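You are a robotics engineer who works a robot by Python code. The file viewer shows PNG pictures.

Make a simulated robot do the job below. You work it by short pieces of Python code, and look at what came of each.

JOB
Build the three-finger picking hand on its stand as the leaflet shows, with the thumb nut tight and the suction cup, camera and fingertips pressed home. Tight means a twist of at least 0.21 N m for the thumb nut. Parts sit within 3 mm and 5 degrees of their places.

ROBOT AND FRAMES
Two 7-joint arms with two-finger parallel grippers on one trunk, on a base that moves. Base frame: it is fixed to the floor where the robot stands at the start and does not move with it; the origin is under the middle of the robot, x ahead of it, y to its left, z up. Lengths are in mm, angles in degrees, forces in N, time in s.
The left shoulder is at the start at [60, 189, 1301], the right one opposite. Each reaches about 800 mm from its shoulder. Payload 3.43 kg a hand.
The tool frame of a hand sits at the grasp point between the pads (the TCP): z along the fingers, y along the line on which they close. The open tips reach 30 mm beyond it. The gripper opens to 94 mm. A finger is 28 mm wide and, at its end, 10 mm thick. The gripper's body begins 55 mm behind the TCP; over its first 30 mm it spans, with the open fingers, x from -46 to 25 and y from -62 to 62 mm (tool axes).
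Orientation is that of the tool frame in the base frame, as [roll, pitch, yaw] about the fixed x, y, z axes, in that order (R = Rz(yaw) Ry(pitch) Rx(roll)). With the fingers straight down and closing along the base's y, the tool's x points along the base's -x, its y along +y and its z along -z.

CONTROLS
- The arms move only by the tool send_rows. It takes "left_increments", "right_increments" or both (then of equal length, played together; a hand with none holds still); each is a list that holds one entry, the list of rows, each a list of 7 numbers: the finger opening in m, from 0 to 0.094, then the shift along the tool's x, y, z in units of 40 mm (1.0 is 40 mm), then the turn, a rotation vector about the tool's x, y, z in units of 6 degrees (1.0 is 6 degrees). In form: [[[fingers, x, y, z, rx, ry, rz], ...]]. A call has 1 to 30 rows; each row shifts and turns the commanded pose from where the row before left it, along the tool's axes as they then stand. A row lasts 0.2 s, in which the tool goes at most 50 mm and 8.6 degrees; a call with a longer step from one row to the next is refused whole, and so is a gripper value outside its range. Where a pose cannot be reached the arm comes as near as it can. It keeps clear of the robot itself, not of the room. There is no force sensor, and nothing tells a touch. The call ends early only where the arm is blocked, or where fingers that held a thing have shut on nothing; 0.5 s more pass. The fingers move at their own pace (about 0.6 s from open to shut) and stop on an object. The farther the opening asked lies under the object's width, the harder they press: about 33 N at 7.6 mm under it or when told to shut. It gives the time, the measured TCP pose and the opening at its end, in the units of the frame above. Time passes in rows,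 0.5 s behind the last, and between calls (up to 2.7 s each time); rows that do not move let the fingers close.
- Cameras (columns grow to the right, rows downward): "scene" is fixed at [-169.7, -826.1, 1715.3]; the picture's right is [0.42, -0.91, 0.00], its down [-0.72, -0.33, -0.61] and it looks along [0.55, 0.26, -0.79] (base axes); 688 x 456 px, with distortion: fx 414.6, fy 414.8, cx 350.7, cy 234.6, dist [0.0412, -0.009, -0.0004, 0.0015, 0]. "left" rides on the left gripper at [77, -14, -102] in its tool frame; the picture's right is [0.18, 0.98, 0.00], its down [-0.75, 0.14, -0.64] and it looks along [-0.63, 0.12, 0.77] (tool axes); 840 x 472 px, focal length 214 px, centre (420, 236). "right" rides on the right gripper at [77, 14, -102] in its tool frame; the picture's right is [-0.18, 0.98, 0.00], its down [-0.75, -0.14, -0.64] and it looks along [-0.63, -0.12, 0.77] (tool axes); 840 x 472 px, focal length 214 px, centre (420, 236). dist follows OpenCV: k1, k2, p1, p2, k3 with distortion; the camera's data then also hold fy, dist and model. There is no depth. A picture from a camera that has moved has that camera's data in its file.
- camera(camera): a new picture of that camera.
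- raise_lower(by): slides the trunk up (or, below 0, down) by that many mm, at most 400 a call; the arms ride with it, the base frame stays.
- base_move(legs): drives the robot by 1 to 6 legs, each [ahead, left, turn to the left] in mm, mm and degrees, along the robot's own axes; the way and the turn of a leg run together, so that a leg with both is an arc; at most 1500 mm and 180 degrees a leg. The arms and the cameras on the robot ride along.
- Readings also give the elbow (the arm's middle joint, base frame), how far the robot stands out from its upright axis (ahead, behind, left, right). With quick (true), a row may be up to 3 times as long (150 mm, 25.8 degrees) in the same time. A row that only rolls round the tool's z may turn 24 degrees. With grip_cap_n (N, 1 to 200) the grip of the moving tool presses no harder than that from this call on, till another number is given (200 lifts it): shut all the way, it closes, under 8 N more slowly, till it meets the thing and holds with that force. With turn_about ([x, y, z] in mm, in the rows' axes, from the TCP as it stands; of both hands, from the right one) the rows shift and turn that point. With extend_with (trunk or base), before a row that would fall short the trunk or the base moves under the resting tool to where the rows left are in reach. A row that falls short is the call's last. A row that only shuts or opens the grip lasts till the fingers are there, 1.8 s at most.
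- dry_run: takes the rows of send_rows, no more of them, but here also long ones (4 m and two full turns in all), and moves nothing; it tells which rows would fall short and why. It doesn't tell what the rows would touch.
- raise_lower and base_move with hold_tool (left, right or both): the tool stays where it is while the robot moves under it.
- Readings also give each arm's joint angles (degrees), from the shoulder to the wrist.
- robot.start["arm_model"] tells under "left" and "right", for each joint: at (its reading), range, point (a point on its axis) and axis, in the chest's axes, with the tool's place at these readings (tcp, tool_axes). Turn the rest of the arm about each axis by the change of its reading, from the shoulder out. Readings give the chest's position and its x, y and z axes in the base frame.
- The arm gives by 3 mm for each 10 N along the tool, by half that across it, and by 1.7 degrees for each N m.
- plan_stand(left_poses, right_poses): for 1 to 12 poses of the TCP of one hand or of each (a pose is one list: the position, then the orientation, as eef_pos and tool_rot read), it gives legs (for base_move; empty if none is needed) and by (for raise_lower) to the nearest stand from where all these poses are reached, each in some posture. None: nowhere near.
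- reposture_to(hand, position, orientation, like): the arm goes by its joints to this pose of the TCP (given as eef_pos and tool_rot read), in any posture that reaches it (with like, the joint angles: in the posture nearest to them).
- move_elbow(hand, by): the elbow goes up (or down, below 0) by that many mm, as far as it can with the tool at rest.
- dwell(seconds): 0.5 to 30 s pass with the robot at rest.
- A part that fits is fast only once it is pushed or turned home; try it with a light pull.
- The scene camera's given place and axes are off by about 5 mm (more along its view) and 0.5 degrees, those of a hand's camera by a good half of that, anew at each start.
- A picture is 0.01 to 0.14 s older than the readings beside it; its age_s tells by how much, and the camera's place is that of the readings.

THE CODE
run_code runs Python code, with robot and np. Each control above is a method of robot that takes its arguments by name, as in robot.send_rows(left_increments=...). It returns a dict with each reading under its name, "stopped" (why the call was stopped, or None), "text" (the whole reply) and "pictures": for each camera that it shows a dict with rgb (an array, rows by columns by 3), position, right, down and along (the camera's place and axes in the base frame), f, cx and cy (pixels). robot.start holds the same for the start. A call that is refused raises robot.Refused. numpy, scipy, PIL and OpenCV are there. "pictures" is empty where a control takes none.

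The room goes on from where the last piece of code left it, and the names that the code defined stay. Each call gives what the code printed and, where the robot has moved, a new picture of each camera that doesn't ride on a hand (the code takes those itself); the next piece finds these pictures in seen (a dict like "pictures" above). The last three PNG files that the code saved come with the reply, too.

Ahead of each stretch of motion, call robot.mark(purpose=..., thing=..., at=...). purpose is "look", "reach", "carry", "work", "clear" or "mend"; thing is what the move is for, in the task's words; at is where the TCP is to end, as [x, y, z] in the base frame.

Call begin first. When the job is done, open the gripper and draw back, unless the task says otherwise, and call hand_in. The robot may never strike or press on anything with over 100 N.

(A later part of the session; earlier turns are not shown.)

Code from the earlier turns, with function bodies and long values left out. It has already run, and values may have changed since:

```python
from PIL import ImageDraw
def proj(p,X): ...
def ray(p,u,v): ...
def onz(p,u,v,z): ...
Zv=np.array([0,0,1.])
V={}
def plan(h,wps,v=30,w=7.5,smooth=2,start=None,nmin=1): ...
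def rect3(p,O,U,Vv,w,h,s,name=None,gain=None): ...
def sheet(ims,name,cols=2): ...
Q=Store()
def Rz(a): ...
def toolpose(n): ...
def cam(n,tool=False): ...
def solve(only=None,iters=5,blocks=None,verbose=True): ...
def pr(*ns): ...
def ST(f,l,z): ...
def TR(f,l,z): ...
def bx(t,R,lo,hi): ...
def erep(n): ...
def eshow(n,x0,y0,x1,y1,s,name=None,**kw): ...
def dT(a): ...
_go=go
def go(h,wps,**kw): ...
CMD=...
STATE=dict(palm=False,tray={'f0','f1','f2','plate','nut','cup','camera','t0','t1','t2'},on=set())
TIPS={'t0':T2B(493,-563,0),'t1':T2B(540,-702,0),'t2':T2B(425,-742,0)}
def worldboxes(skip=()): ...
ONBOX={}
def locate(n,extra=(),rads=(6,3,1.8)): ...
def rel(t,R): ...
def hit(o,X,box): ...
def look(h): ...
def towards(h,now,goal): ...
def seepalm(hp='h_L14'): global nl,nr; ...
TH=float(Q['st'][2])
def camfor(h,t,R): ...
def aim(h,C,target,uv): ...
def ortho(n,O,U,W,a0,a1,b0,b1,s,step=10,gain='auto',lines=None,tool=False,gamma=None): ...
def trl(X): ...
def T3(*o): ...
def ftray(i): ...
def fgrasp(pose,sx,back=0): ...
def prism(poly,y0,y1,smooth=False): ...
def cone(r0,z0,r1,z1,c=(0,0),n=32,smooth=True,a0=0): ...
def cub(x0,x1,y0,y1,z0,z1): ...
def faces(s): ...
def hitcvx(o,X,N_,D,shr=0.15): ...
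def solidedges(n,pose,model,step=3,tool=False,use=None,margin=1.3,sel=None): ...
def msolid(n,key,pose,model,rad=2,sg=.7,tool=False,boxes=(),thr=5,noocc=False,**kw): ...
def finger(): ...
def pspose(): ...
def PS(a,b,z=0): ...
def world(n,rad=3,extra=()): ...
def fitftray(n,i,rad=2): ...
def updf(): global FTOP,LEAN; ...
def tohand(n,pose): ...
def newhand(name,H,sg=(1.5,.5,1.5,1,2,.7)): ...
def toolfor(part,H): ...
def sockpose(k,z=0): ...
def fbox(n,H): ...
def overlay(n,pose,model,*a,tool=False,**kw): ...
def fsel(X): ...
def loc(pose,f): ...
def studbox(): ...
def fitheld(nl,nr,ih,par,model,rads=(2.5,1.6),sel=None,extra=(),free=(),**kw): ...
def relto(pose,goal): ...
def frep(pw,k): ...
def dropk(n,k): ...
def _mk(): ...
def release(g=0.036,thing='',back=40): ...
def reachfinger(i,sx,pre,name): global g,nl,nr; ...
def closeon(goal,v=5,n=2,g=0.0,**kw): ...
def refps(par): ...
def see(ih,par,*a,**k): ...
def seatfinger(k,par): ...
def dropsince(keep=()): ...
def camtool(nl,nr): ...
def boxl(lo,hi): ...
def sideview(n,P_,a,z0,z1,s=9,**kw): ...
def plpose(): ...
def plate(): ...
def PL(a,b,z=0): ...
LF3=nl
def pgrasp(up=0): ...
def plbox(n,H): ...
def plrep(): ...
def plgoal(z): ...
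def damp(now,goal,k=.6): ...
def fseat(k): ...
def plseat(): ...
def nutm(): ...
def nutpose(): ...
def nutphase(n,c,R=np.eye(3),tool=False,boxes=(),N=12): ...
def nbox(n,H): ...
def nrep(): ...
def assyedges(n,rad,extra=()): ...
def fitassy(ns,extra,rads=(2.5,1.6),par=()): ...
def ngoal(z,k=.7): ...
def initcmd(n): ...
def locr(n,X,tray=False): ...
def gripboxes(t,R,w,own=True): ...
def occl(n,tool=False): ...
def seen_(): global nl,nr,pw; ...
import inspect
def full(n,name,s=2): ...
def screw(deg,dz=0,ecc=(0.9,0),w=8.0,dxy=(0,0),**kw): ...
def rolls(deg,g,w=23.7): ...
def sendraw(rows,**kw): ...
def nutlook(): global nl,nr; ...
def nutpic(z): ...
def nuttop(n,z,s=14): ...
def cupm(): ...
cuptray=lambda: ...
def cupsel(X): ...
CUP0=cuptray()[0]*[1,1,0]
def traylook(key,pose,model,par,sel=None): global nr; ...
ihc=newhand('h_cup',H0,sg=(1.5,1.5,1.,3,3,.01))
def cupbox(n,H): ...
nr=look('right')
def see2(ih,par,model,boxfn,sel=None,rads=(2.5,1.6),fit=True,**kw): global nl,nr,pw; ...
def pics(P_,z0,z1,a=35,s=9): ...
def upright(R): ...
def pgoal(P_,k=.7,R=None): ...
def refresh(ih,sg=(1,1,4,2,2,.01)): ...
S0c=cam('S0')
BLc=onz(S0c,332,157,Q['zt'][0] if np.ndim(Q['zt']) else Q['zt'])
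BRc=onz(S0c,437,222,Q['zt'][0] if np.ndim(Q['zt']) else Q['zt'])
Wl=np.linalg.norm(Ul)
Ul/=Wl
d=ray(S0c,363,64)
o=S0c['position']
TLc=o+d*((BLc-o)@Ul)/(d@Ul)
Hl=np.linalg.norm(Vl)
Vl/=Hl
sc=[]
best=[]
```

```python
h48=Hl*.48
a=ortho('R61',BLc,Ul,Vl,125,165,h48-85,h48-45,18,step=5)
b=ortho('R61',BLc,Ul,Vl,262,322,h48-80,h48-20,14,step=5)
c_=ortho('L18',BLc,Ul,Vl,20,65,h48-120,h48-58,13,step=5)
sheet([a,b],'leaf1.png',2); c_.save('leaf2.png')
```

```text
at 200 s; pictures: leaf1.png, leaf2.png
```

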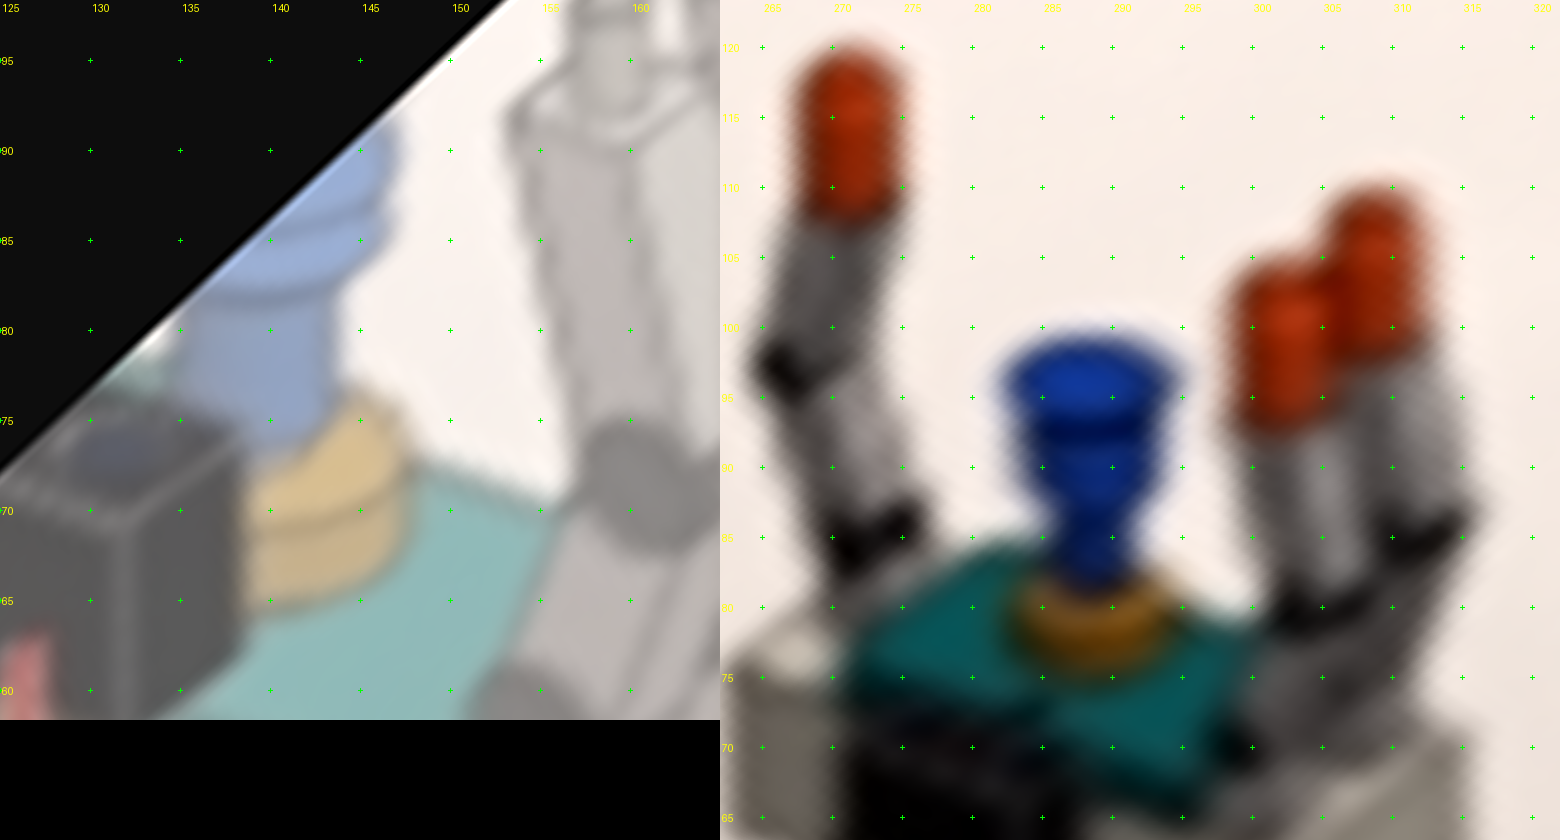

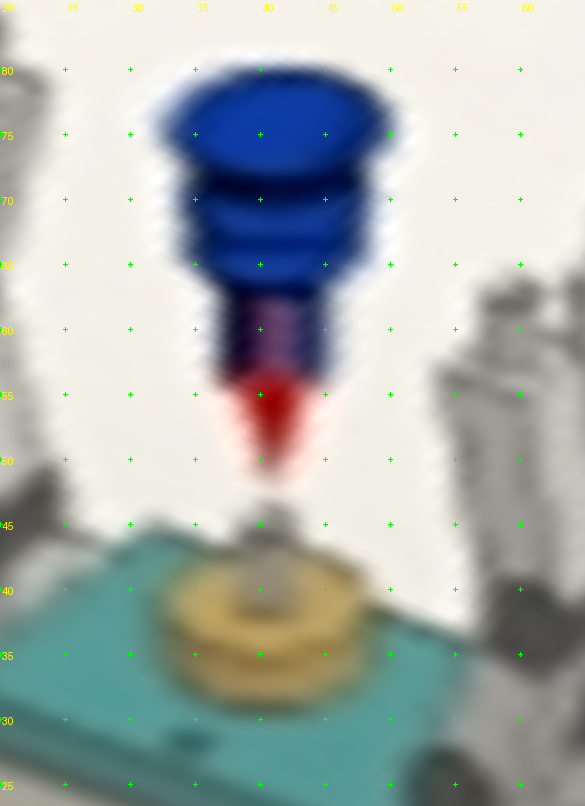

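```python
robot.mark(purpose='work',thing='suction cup',at=ST(0,0,179).tolist())
p,R=CMD['right']; go('right',[(p+Zv*10.5,None)],v=3.5)
ihc2,par=refresh(ihc); see2(ihc2,par,cupm,cupbox,cupsel,rads=(3.5,2.5,1.6)); pics(ST(0,0,0),100,180)
```

```text
right t 201.4 meas [ 380.  -471.9  979.2] [-179.1, 0.3, 179.0] err [ 1.9 -0.9 -4.7] [ 0.1  -0.1  -0.38] w 29.9 J [-30.3, 27.6, 35.9, 89.5, -2.2, 26.9, 16.6] chest z 1228.6
tool R78 [ 378.56 -471.63  980.  ] az 179.02 bias [ 0.44 -0.63 -3.9 ] [ 0.1  -0.24 -0.36]
hh2 [-0.53, 0.91, 56.32, -0.3, 0.29, -0.0] +- [0.11, 0.17, 0.14, 0.33, 0.21, 0.01]
R78 {'stand': (26, 0.19), 'pbox': (36, 0.62), 'lbox': (21, 0.49), 'palm': (14, 0.25), 'fsA': (70, 0.5), 'fsB': (188, 0.46), 'fsC': (119, 0.46), 'held': (100, 0.45)}
L82 {'stand': (54, 0.19), 'tray': (19, 0.21), 'pbox': (49, 0.44), 'lbox': (21, 0.31), 'palm': (14, 0.23), 'fsA': (54, 0.4), 'fsB': (199, 0.44), 'fsC': (176, 0.42), 'held': (83, 0.43)}
part [ -0.37   0.17 122.47] tilt [ 0.13 -0.19]
at 201 s; pictures: scene, sv.png
```

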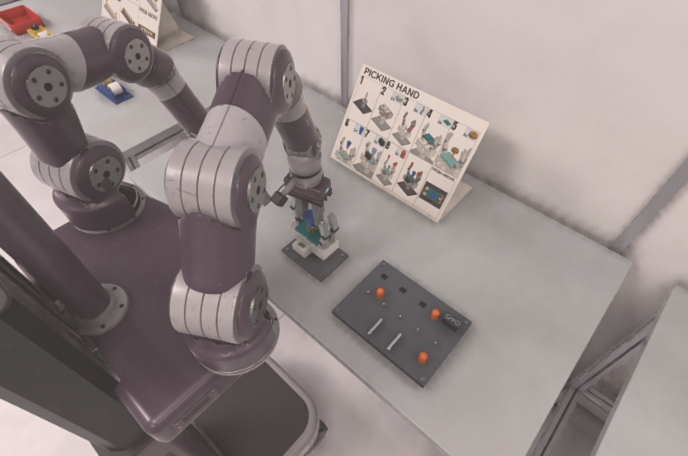

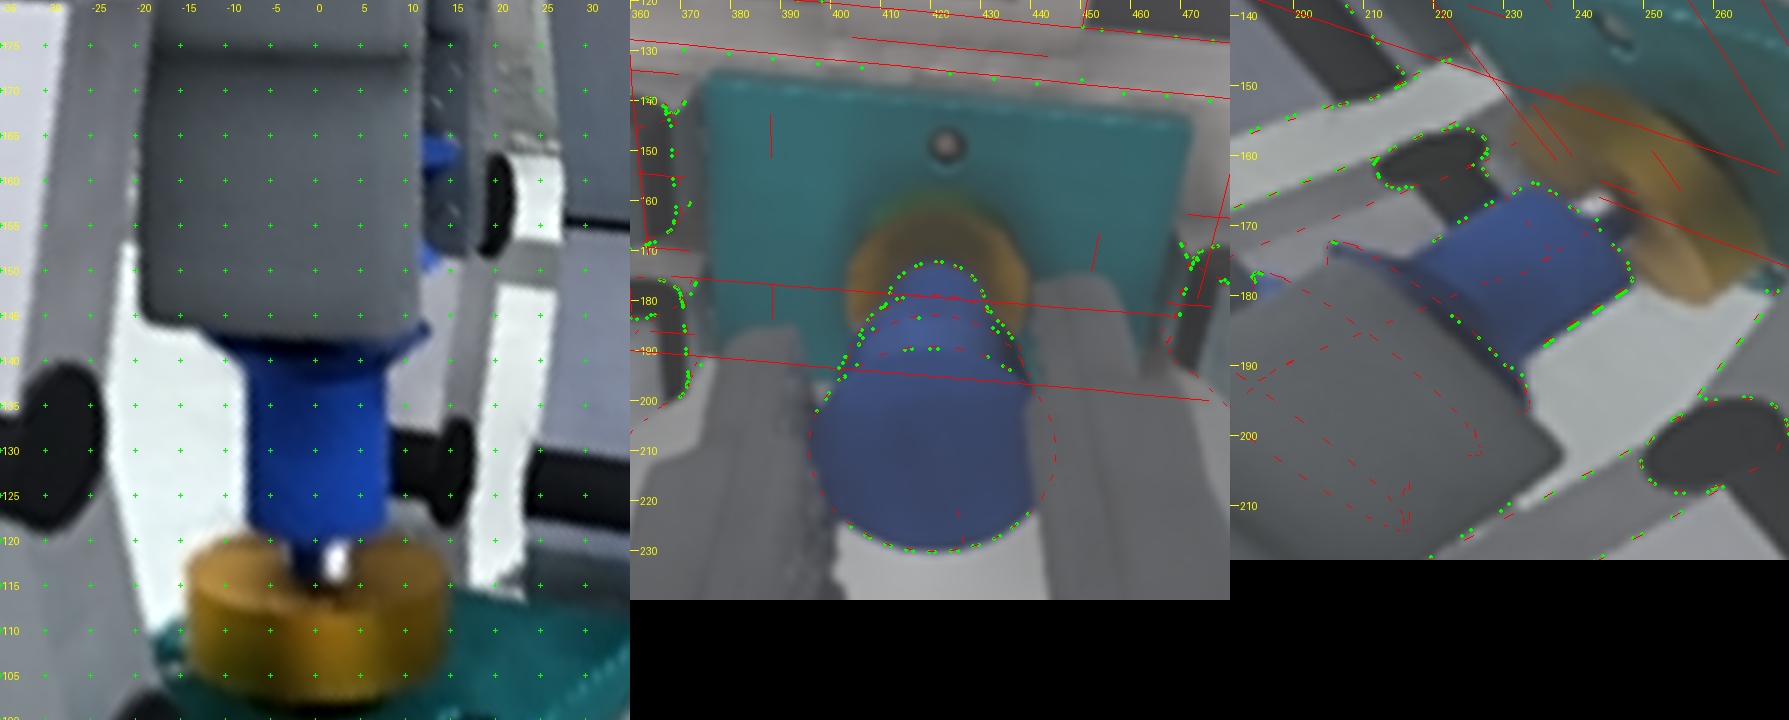

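```python
robot.mark(purpose='work',thing='suction cup',at=ST(0,0,178.5).tolist())
p,R=CMD['right']; go('right',[(p-Zv*14.5,None)],v=4)
ihc2,par=refresh(ihc); see2(ihc2,par,cupm,cupbox,cupsel,rads=(3.5,2.5,1.6)); pics(ST(0,0,0),100,180)
```

```text
right t 202.6 meas [ 379.9 -471.8  979.1] [-179.0, 0.6, 179.0] err [ 1.8 -0.8  9.7] [-0.   -0.39 -0.38] w 29.9 J [-30.3, 28.2, 35.8, 88.9, -2.5, 26.9, 16.9] chest z 1230.1
tool R79 [ 378.45 -471.51  980.01] az 179.01 bias [ 0.33 -0.51 10.61] [-0.02 -0.52 -0.37]
hh3 [-0.39, 1.15, 56.31, -0.32, 0.56, -0.0] +- [0.11, 0.17, 0.14, 0.34, 0.22, 0.01]
R79 {'stand': (26, 0.18), 'pbox': (37, 0.55), 'lbox': (21, 0.37), 'palm': (14, 0.27), 'fsA': (71, 0.51), 'fsB': (187, 0.48), 'fsC': (124, 0.47), 'held': (100, 0.62)}
L83 {'stand': (55, 0.17), 'tray': (20, 0.34), 'pbox': (47, 0.44), 'lbox': (21, 0.38), 'palm': (14, 0.2), 'fsA': (44, 0.36), 'fsB': (191, 0.48), 'fsC': (171, 0.38), 'held': (90, 0.38)}
part [ -0.4    0.41 122.49] tilt [ 0.1 -0.1]
at 203 s; pictures: scene, sv.png
```

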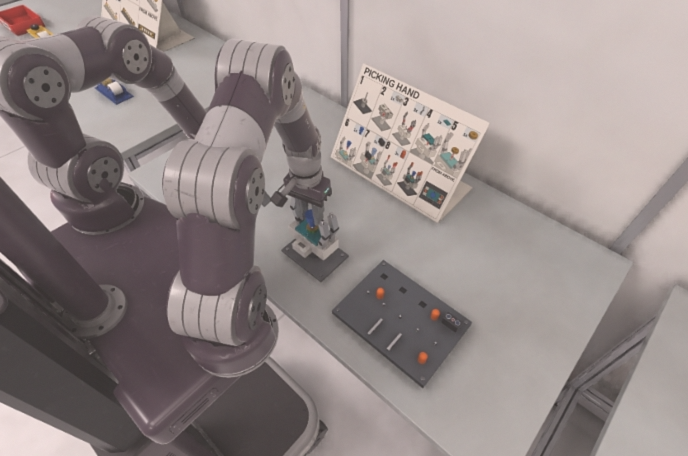

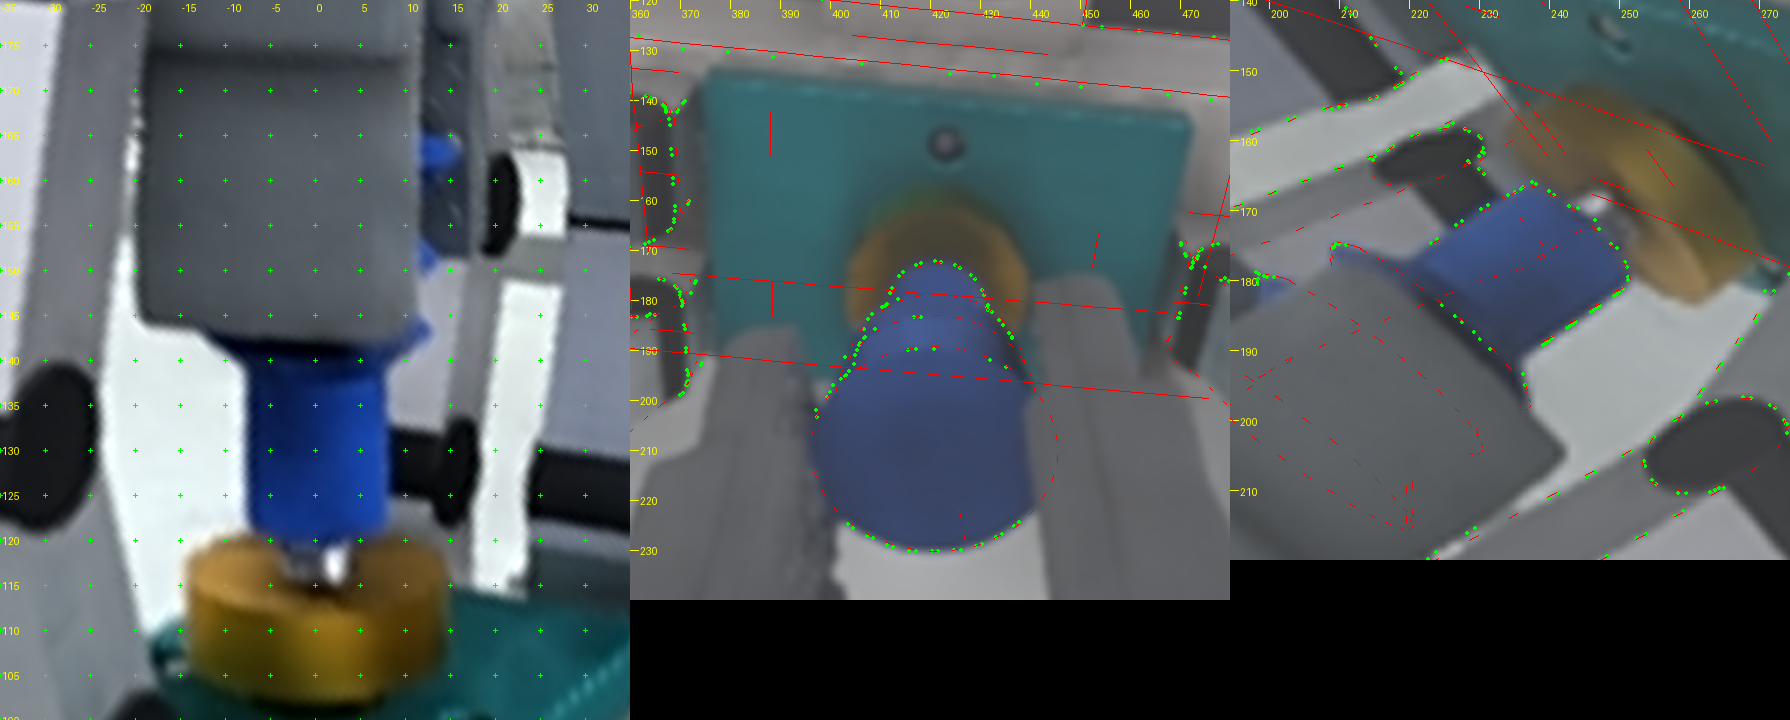

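```python
ims=[]
X=TR(60.2,-100.1,28)
for n in ['R71','R72','R73','R50','R5','R13','R22','R10','L1','L2','L13','L3']:
    im=sideview(n,X,36,0,65,s=5,gamma=.6); ImageDraw.Draw(im).text((100,20),n,fill=(255,0,0)); ims.append(im)
sheet(ims,'c.png',4)
ims=[]
for k,ns in (('t0',['R45','R27','R11','L76','R10']),('t1',['R45','R22','R50','L76','R5']),('t2',['R71','R72','R45','L76','R5'])):
    for n in ns:
        im=sideview(n,TIPS[k],22,0,65,s=6); ImageDraw.Draw(im).text((100,20),n+k,fill=(255,0,0)); ims.append(im)
sheet(ims,'t.png',5)
```

```text
code10:9: RuntimeWarning: invalid value encountered in divide
  lo,hi=np.percentile(o,[0.3,99.8]); o=(o-lo)/(hi-lo)*255
code10:10: RuntimeWarning: invalid value encountered in cast
  im=Image.fromarray(np.clip(o,0,255).astype(np.uint8))
at 203 s; pictures: c.png, t.png
```

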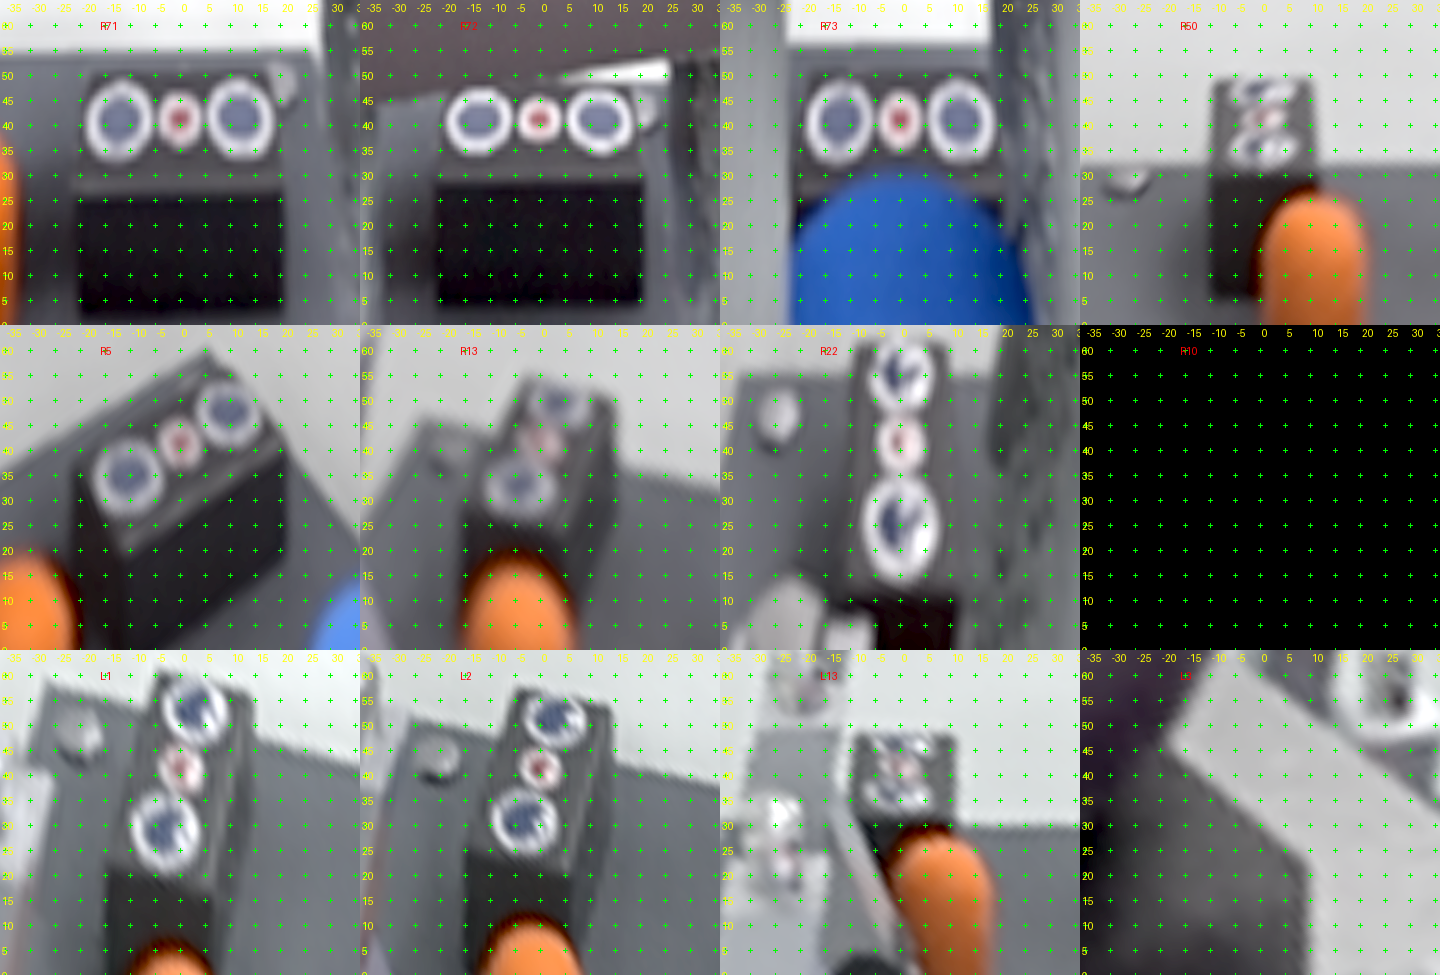

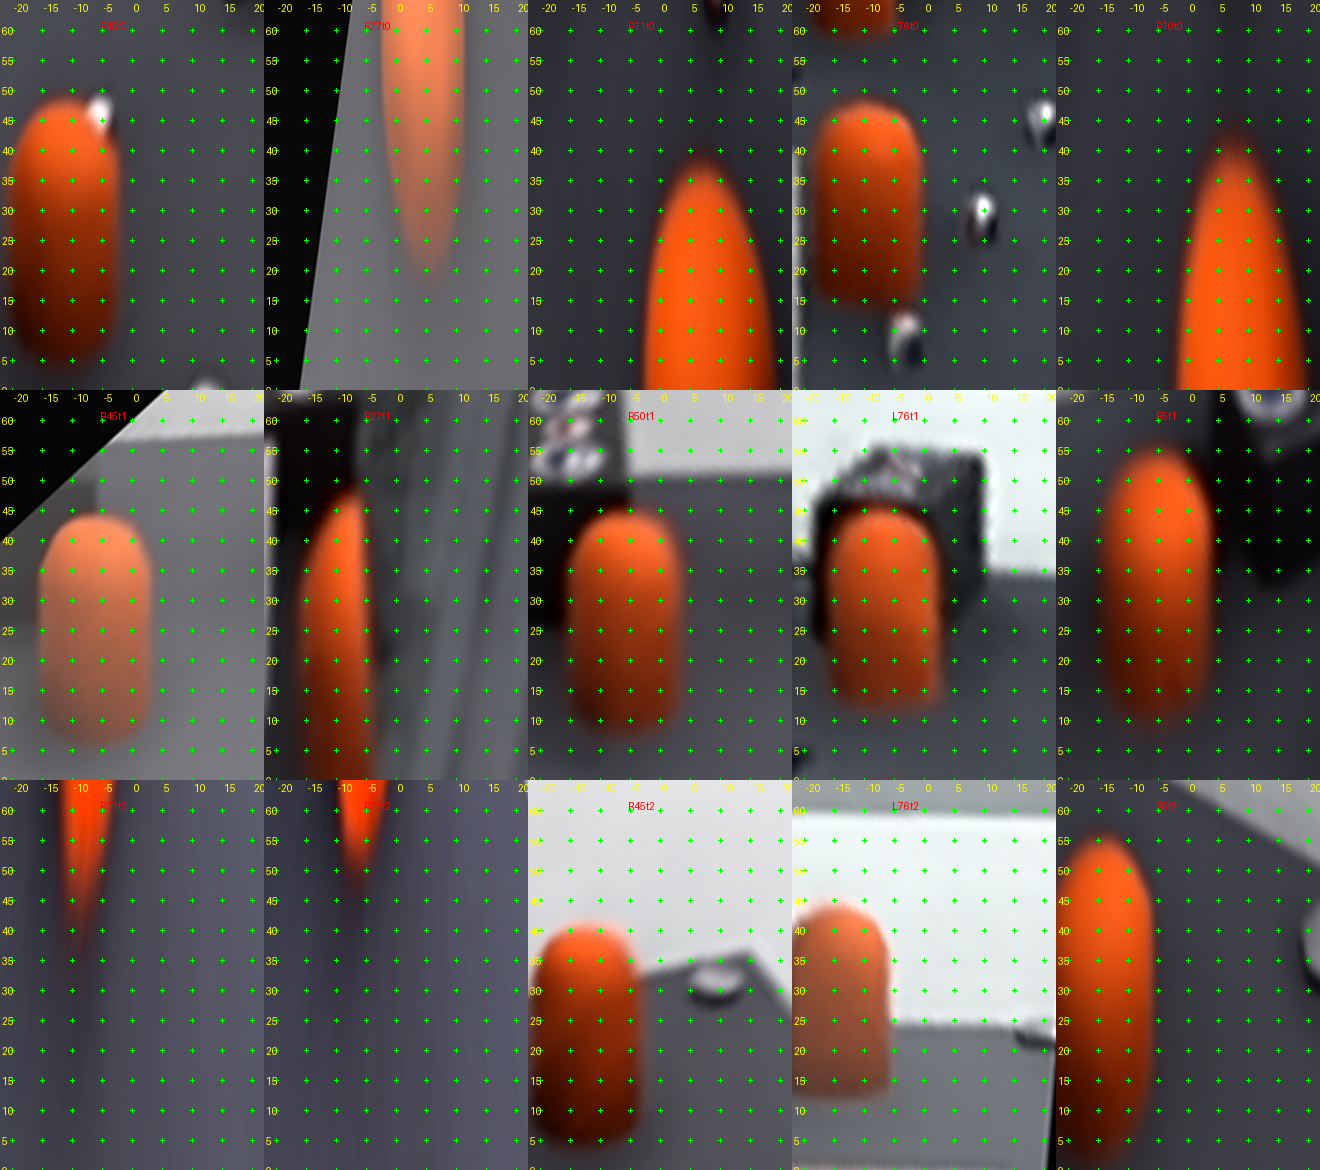

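```python
from scipy import ndimage as ndi
def oblob(n,X):
    a=cam(n)['rgb'].astype(float); m=(a[...,0]>1.35*a[...,2])&(a[...,0]>1.25*a[...,1]); lab,k=ndi.label(m); u,v=proj(cam(n),X)
    C_=[(c[1],c[0]) for i,c in enumerate(ndi.center_of_mass(m,lab,range(1,k+1))) if (lab==i+1).sum()>60]
    return min(C_,key=lambda c:np.hypot(c[0]-u,c[1]-v))
TV={'t0':['R45','R27','R11','L76','R10','R50'],'t1':['R45','R50','L76','R5','R13','L1'],'t2':['R71','R72','R45','L76','R5']}
Q.add('tipd',[9.5,22,7.8,27,4,30],np.ones(6)*1.,True)
def tipm():
    d=Q['tipd']; P_=[(d[0],0)]+[(d[i],d[i+1]) for i in range(0,6,2)]
    return [cone(a[0],a[1],b[0],b[1]) for a,b in zip(P_[:-1],P_[1:])]
def tiptray(k): return lambda:(TR(Q[k+'p'][0],Q[k+'p'][1],15),np.eye(3))
for k,ns in TV.items():
    X=TIPS[k]*[1,1,0]+Zv*(Q['zt']+30); t,e=T3(*[(n,*oblob(n,X)) for n in ns]); print(k,t,e); Q.add(k+'p',t[:2],np.ones(2)*3,True)
for rad in (2.5,1.6,1.3):
    for k,ns in TV.items():
        for n in ns: msolid(n,k,tiptray(k),tipm,rad,sg=.7,thr=8)
    solve(only=['t0p','t1p','t2p','tipd'],iters=2,verbose=False,blocks=lambda k:k[2] in TV)
pr('t0p','t1p','t2p','tipd')
for k in TV: TIPS[k]=tiptray(k)()[0]
ims=[]
for k,ns in TV.items():
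    for n in ns[:5]:
        u,v=proj(cam(n),TIPS[k]+Zv*15); ims.append(eshow(n,u-30,v-25,u+30,v+25,6,gain='auto'))
sheet(ims,'t.png',5)
Q.add('camp',[60,-100,0],np.array([2,2,2.]),True); Q.add('camd',[11,21,24,26,12,6.5,4],np.array([1,1,1.5,1.5,1,1,1.]),True)
def camm():
    a,b,h,hl,s,r1,r2=Q['camd']; return [cub(-a,a,-b,b,0,h),cone(r1,hl-.8,r1,hl,(0,s)),cone(r1,hl-.8,r1,hl,(0,-s)),cone(r2,hl-.8,r2,hl)]
camtray=lambda:(TR(Q['camp'][0],Q['camp'][1],15),Rz(TH+Q['camp'][2]))
CV=['R71','R72','R50','R5','R13','R22','L1','L2','L13']
for rad in (2.5,1.6,1.3):
    for n in CV: msolid(n,'camera',camtray,camm,rad,sg=.7,thr=3,boxes=worldboxes(['camera'])+[bx(CUP0+Zv*Q['zt'],np.eye(3),[-17,-17,10],[17,17,57])])
    solve(only=['camp','camd'],iters=2,verbose=False,blocks=lambda k:k[2]=='camera')
pr('camp','camd'); ims=[]
for n in CV:
    u,v=proj(cam(n),camtray()[0]+Zv*15); ims.append(eshow(n,u-32,v-26,u+32,v+26,8,gain='auto',gamma=.6))
sheet(ims,'c.png',3)
```

```text
t0 [ 8.53 72.87 29.49] [[-0.0, 0.4], [-1.9, 2.0], [-0.3, 0.5], [0.2, 0.4], [-0.3, 0.4], [0.0, -0.2]]
t1 [ 50.96 -60.82  29.49] [[0.5, 0.4], [-0.0, -0.0], [0.2, 0.1], [-0.2, 0.1], [0.3, -0.2], [0.0, 0.1]]
t2 [-56.09 -98.58  28.99] [[-0.1, -0.6], [-0.3, -0.4], [0.1, 0.2], [0.5, 0.5], [0.4, 0.2]]
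t0p [8.67, 72.9] +- [0.03, 0.03]
t1p [50.95, -60.15] +- [0.04, 0.08]
t2p [-55.85, -98.44] +- [0.03, 0.03]
tipd [9.07, 21.4, 8.13, 25.43, 4.1, 29.46] +- [0.02, 0.14, 0.03, 0.09, 0.14, 0.14]
camp [59.99, -100.02, 0.04] +- [0.04, 0.05, 0.16]
camd [10.49, 19.37, 24.93, 26.59, 12.02, 6.4, 4.11] +- [0.05, 0.07, 0.09, 0.06, 0.06, 0.04, 0.07]
at 203 s; pictures: t.png, c.png
```

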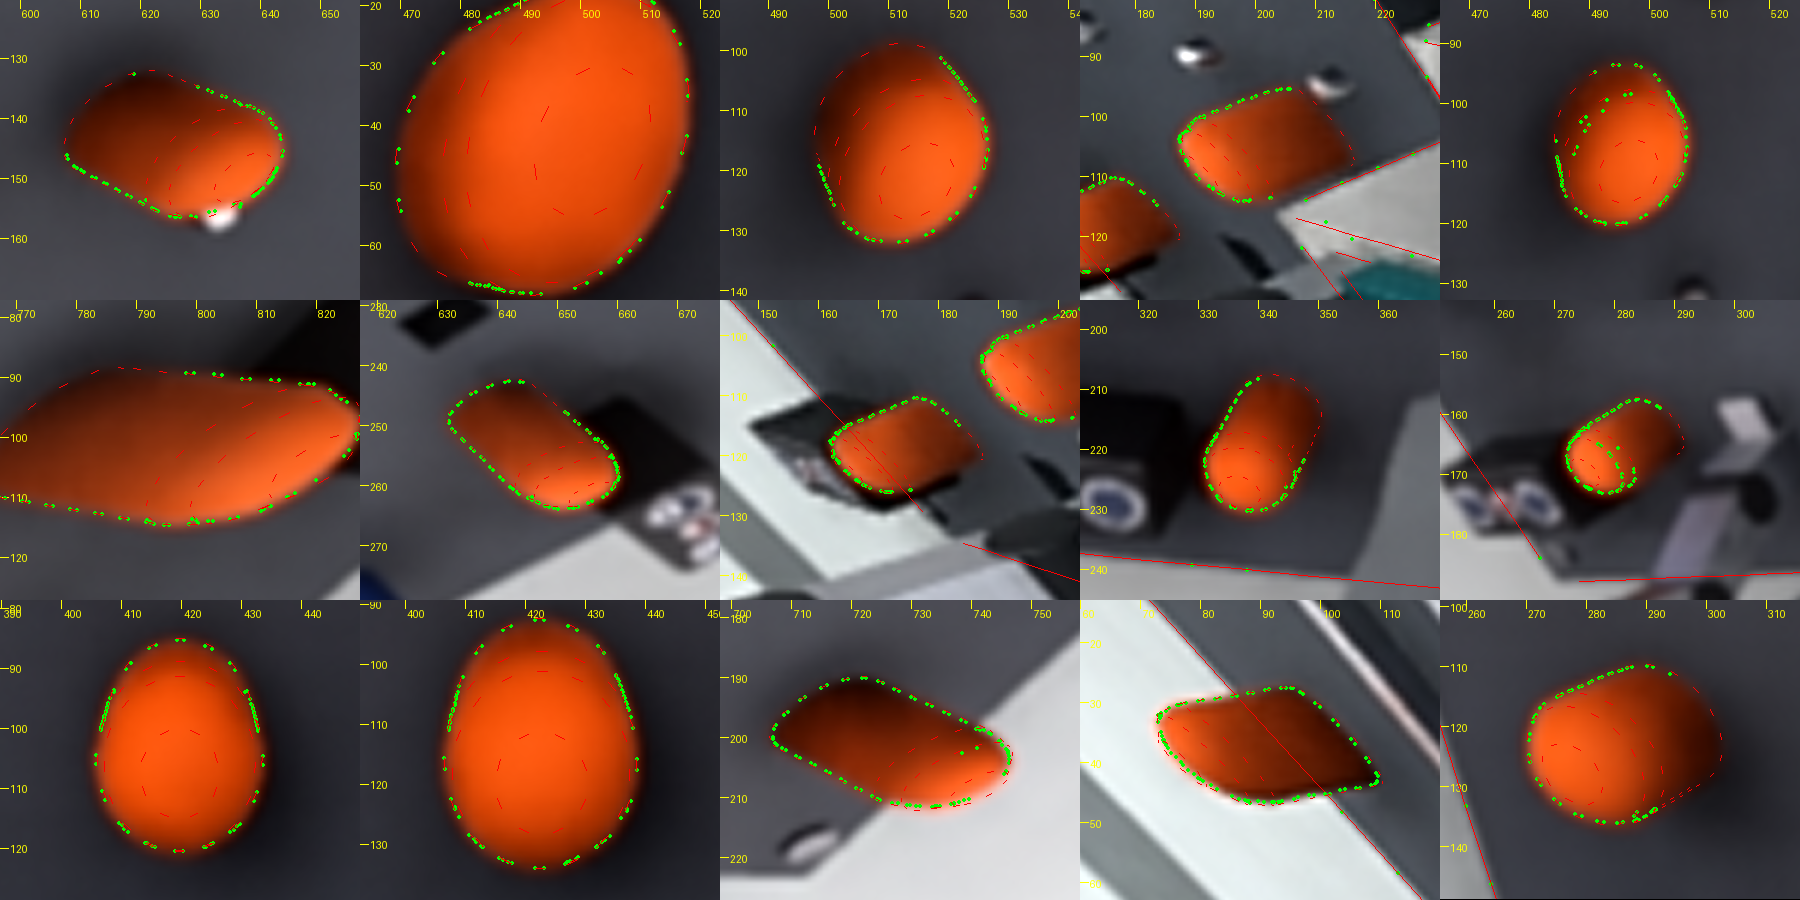

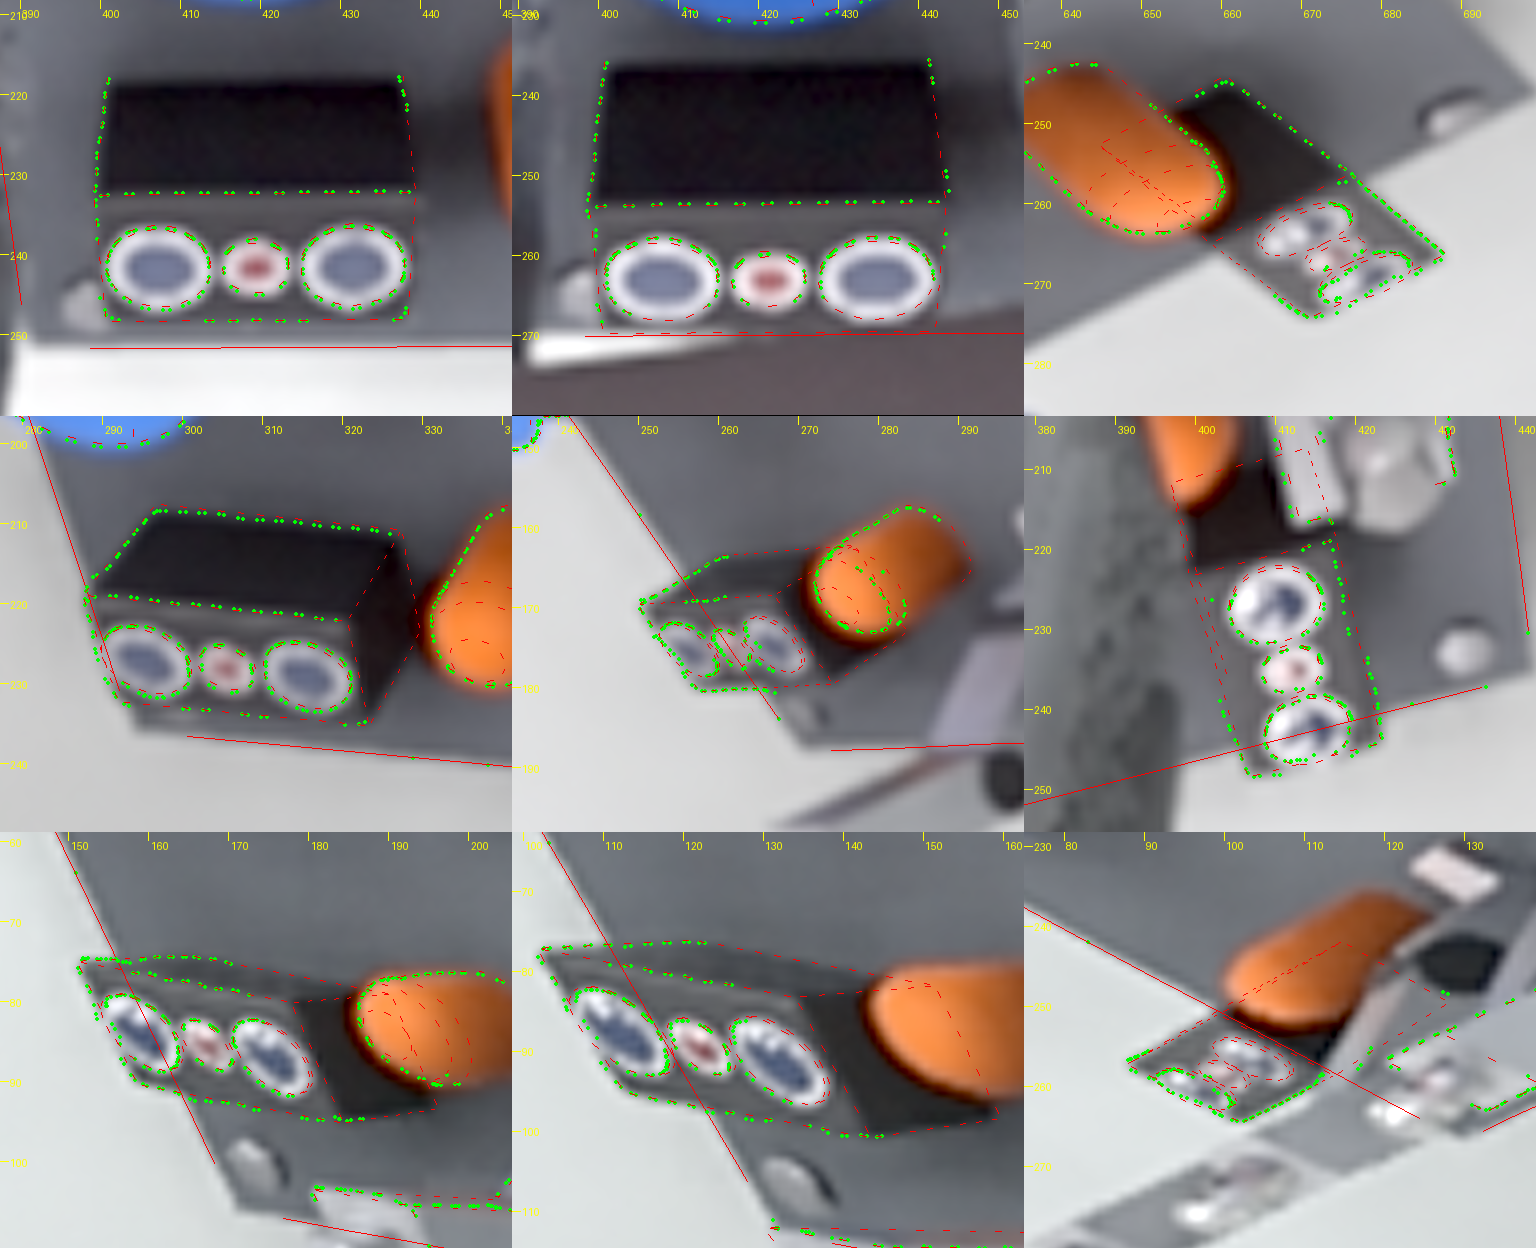

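```python
print(trl(BLc),trl(BRc))
ONBOX['cup']=[([-9,-9,121],[9,9,141]),([-16.5,-16.5,140],[16.5,16.5,165])]
(STATE['on'].append if isinstance(STATE['on'],list) else STATE['on'].add)('cup')
p,R=CMD['right']; b=np.array([1.0,0,-2.])
wps=[(p+Zv*40,R,14),(ST(0,-3,246)-b,dT(170),25),(ST(25,-150,235)-b,dT(100),40),(TR(70,-90,135)-b,dT(12),40),(TR(73,-100,82)-b,dT(0),22)]
P_=plan('right',wps,30,8.4,2,start=(p+Zv*12.6,R)); print(len(P_),[np.round(rel(q,W)[0]).tolist() for q,W in P_])
_go('right',wps,g=.04,w=8.4,dry=True)
robot.mark(purpose='clear',thing='suction cup',at=ST(0,0,246).tolist())
sendraw([[0,0,0,-6.3/40,0,0,0]]*2+[[.039,0,0,0,0,0,0]])
P_=plan('right',wps,30,8.4,2); g=[.039 if rel(q,W)[0][1]>-30 else .045 for q,W in P_]
robot.mark(purpose='reach',thing='camera',at=TR(73,-100,54).tolist())
go('right',wps,g=g,w=8.4)
traylook('camera',camtray,camm,['camp','camd'])
nl=look('left'); V[nl]['mate']=nr; locate(nl); erep(nl); LC=nl
eshow(nr,300,80,540,280,5,'r.png'); sideview(nl,ST(0,0,0),75,50,210,s=7).save('sv.png')
```

```text
[316.04 519.18  -0.  ] [314.8  105.29   0.  ]
28 [[-2.0, 0.0, 188.0], [-2.0, 0.0, 201.0], [-2.0, -0.0, 214.0], [-1.0, -1.0, 227.0], [-1.0, -3.0, 240.0], [0.0, -11.0, 247.0], [3.0, -27.0, 246.0], [6.0, -44.0, 245.0], [9.0, -61.0, 244.0], [12.0, -78.0, 242.0], [15.0, -96.0, 241.0], [18.0, -113.0, 240.0], [21.0, -130.0, 239.0], [24.0, -148.0, 236.0], [27.0, -168.0, 229.0], [32.0, -189.0, 220.0], [36.0, -210.0, 211.0], [40.0, -231.0, 202.0], [44.0, -253.0, 192.0], [48.0, -274.0, 183.0], [53.0, -295.0, 174.0], [57.0, -317.0, 165.0], [61.0, -338.0, 155.0], [65.0, -359.0, 146.0], [68.0, -376.0, 134.0], [70.0, -384.0, 115.0], [72.0, -388.0, 94.0], [72.0, -390.0, 84.0]]
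29 rows
every row is in reach
right t 203.6 meas [ 380.3 -471.2  981.7] [-179.0, 0.6, 179.0] err [ 2.2 -0.4 -0.3] [-0.   -0.39 -0.38] w 39.1 J [-30.3, 27.4, 35.9, 89.6, -2.5, 26.9, 17.0] chest z 1229.5
right t 210.1 meas [ 343.2 -868.4  882.2] [-180.0, -0.1, -16.1] err [ 0.7 -1.6 -3. ] [-0.03 -0.1  -0.23] w 44.9 J [25.7, 54.5, 29.4, 65.7, 0.3, 30.2, 153.5] chest z 1229.6
camp [59.91, -100.0, -0.03] +- [0.04, 0.05, 0.14]
camd [10.39, 19.34, 25.17, 26.59, 12.01, 6.4, 4.13] +- [0.04, 0.06, 0.08, 0.06, 0.05, 0.03, 0.06]
tool R80 [ 343.02 -867.89  881.82] az -16.04 bias [ 0.56 -1.07 -3.39] [ 0.16 -0.07 -0.17]
R80 {'stand': (64, 0.3), 'tray': (49, 0.28), 'pbox': (42, 0.33), 'lbox': (4, 0.7), 'palm': (4, 0.44), 'camera': (199, 0.47)}
in hand [-12.99  -0.92  65.61] axis [ 0.02 -0.17]
L84 {'stand': (54, 0.18), 'tray': (19, 0.24), 'pbox': (46, 0.44), 'lbox': (25, 0.35), 'palm': (14, 0.2)}
at 210 s; pictures: scene, r.png, sv.png
```

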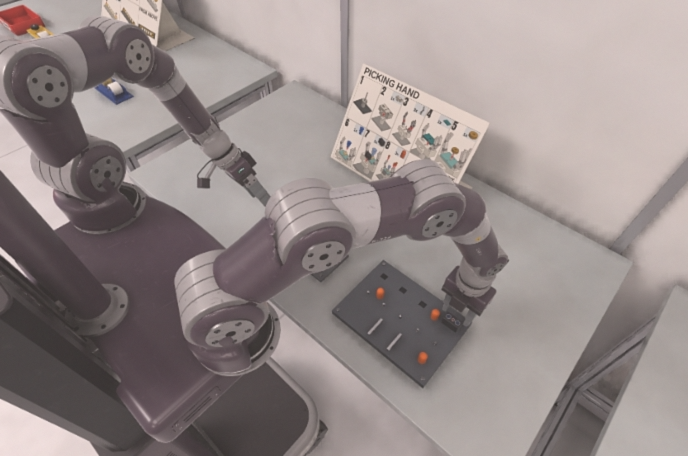

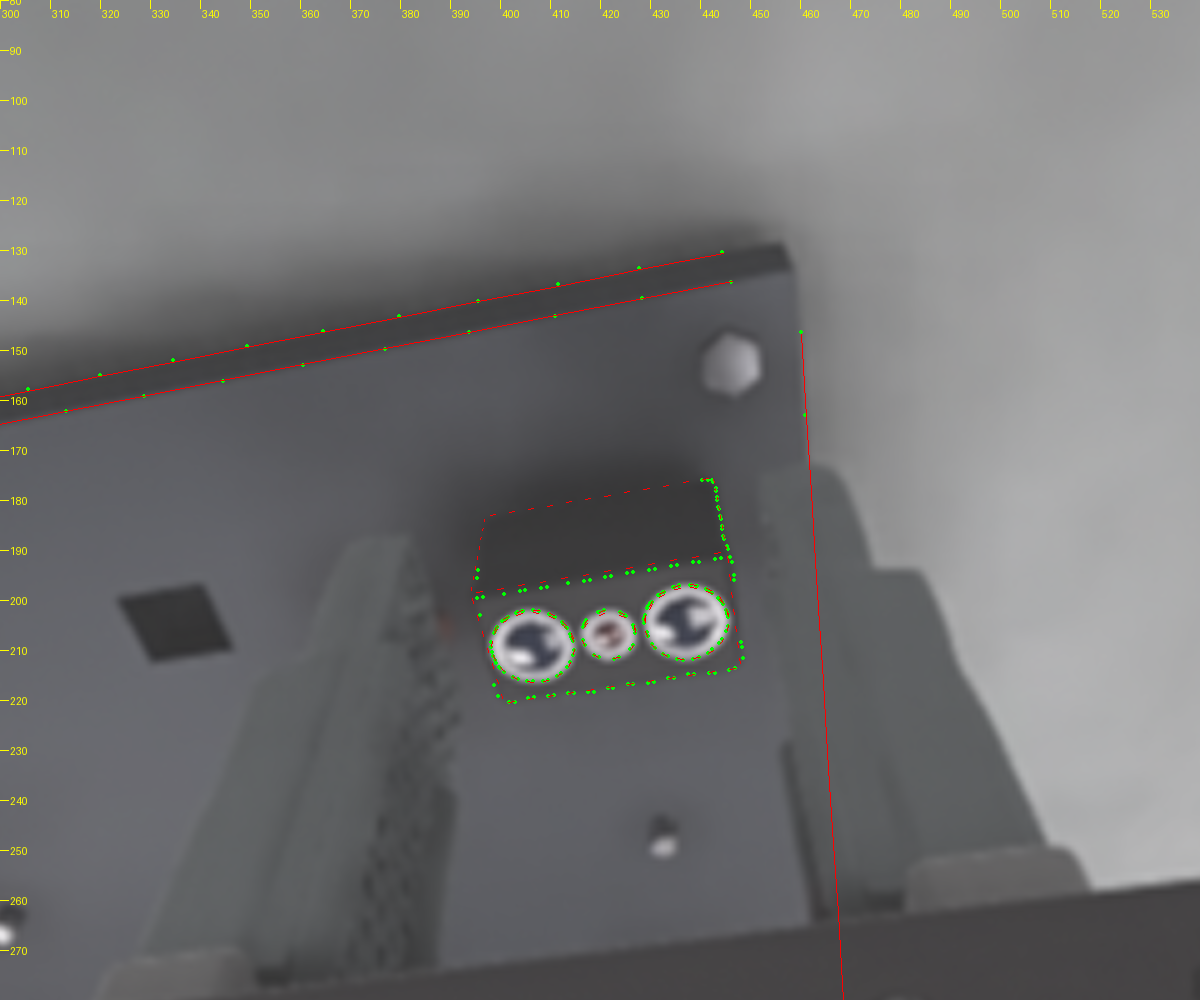

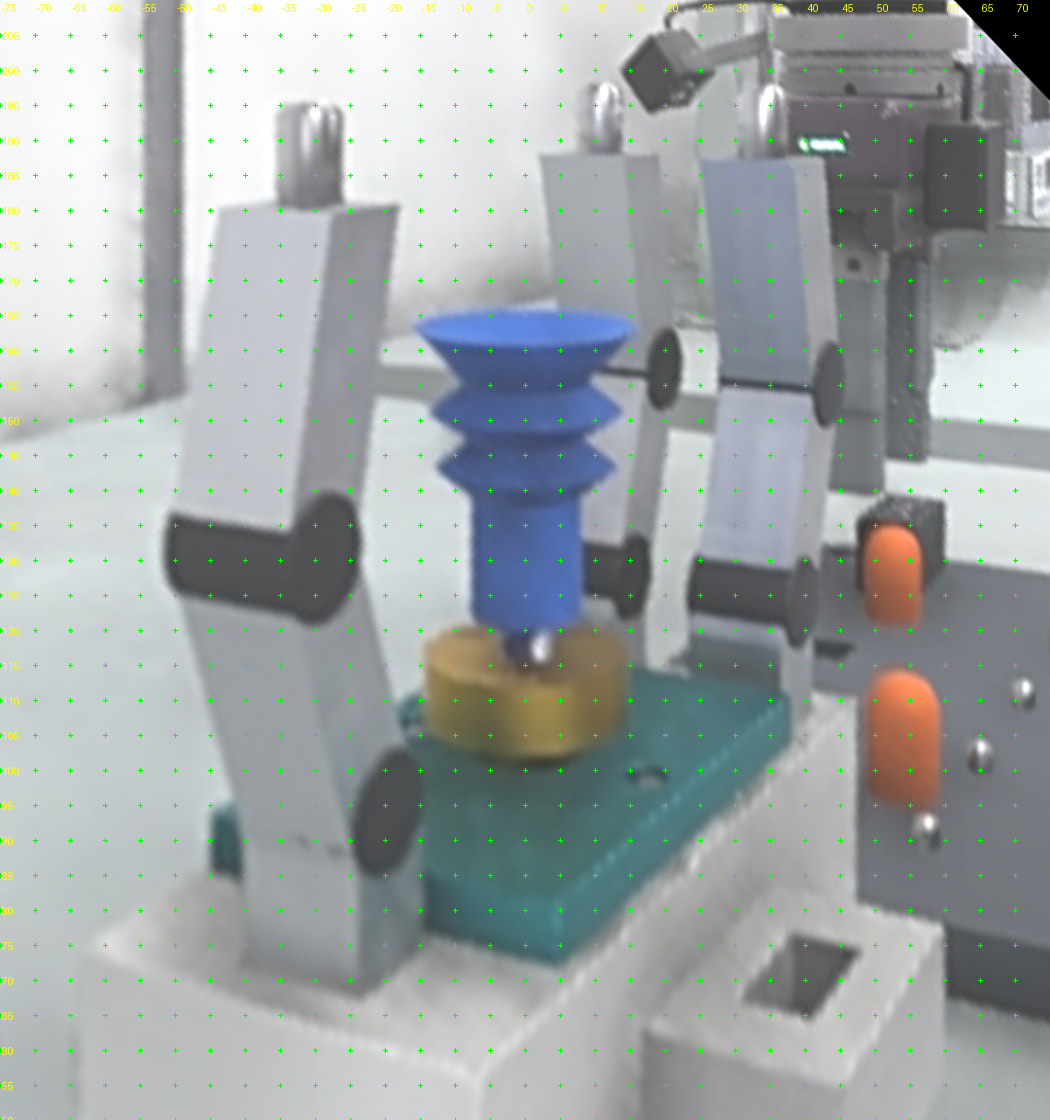

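```python
G=(TR(73,-100,54.5),dT(0))
robot.mark(purpose='reach',thing='camera',at=G[0].tolist())
now=toolpose(nr); go('right',[towards('right',now,damp(now,G,.7))],v=8)
traylook('camera',camtray,camm,['camp','camd'])
nl=look('left'); V[nl]['mate']=nr; locate(nl); erep(nl)
sheet([eshow(nr,330,130,510,280,5),sideview(nl,TR(60,-70,0),40,0,75,s=10)],'r.png')
```

```text
right t 211.4 meas [ 343.5 -865.4  856. ] [-180.0, -0.1, -16.1] err [ 0.7  0.7 -3.1] [ 0.09 -0.14 -0.34] w 44.9 J [25.5, 58.9, 29.3, 62.9, 0.3, 28.8, 153.6] chest z 1229.6
camp [59.88, -99.99, -0.11] +- [0.03, 0.03, 0.12]
camd [10.29, 19.36, 25.32, 26.56, 12.0, 6.38, 4.11] +- [0.04, 0.05, 0.06, 0.05, 0.04, 0.03, 0.05]
tool R81 [ 343.09 -866.22  855.3 ] az -16.1 bias [ 0.31 -0.17 -3.79] [ 0.32 -0.16 -0.34]
R81 {'stand': (82, 0.46), 'tray': (46, 0.32), 'pbox': (32, 0.51), 'lbox': (4, 0.93), 'palm': (8, 0.68), 'camera': (177, 0.46)}
in hand [-12.63   0.66  39.08] axis [ 0.05 -0.23]
L85 {'stand': (54, 0.17), 'tray': (19, 0.22), 'pbox': (48, 0.48), 'lbox': (24, 0.36), 'palm': (14, 0.27)}
at 211 s; pictures: scene, r.png
```

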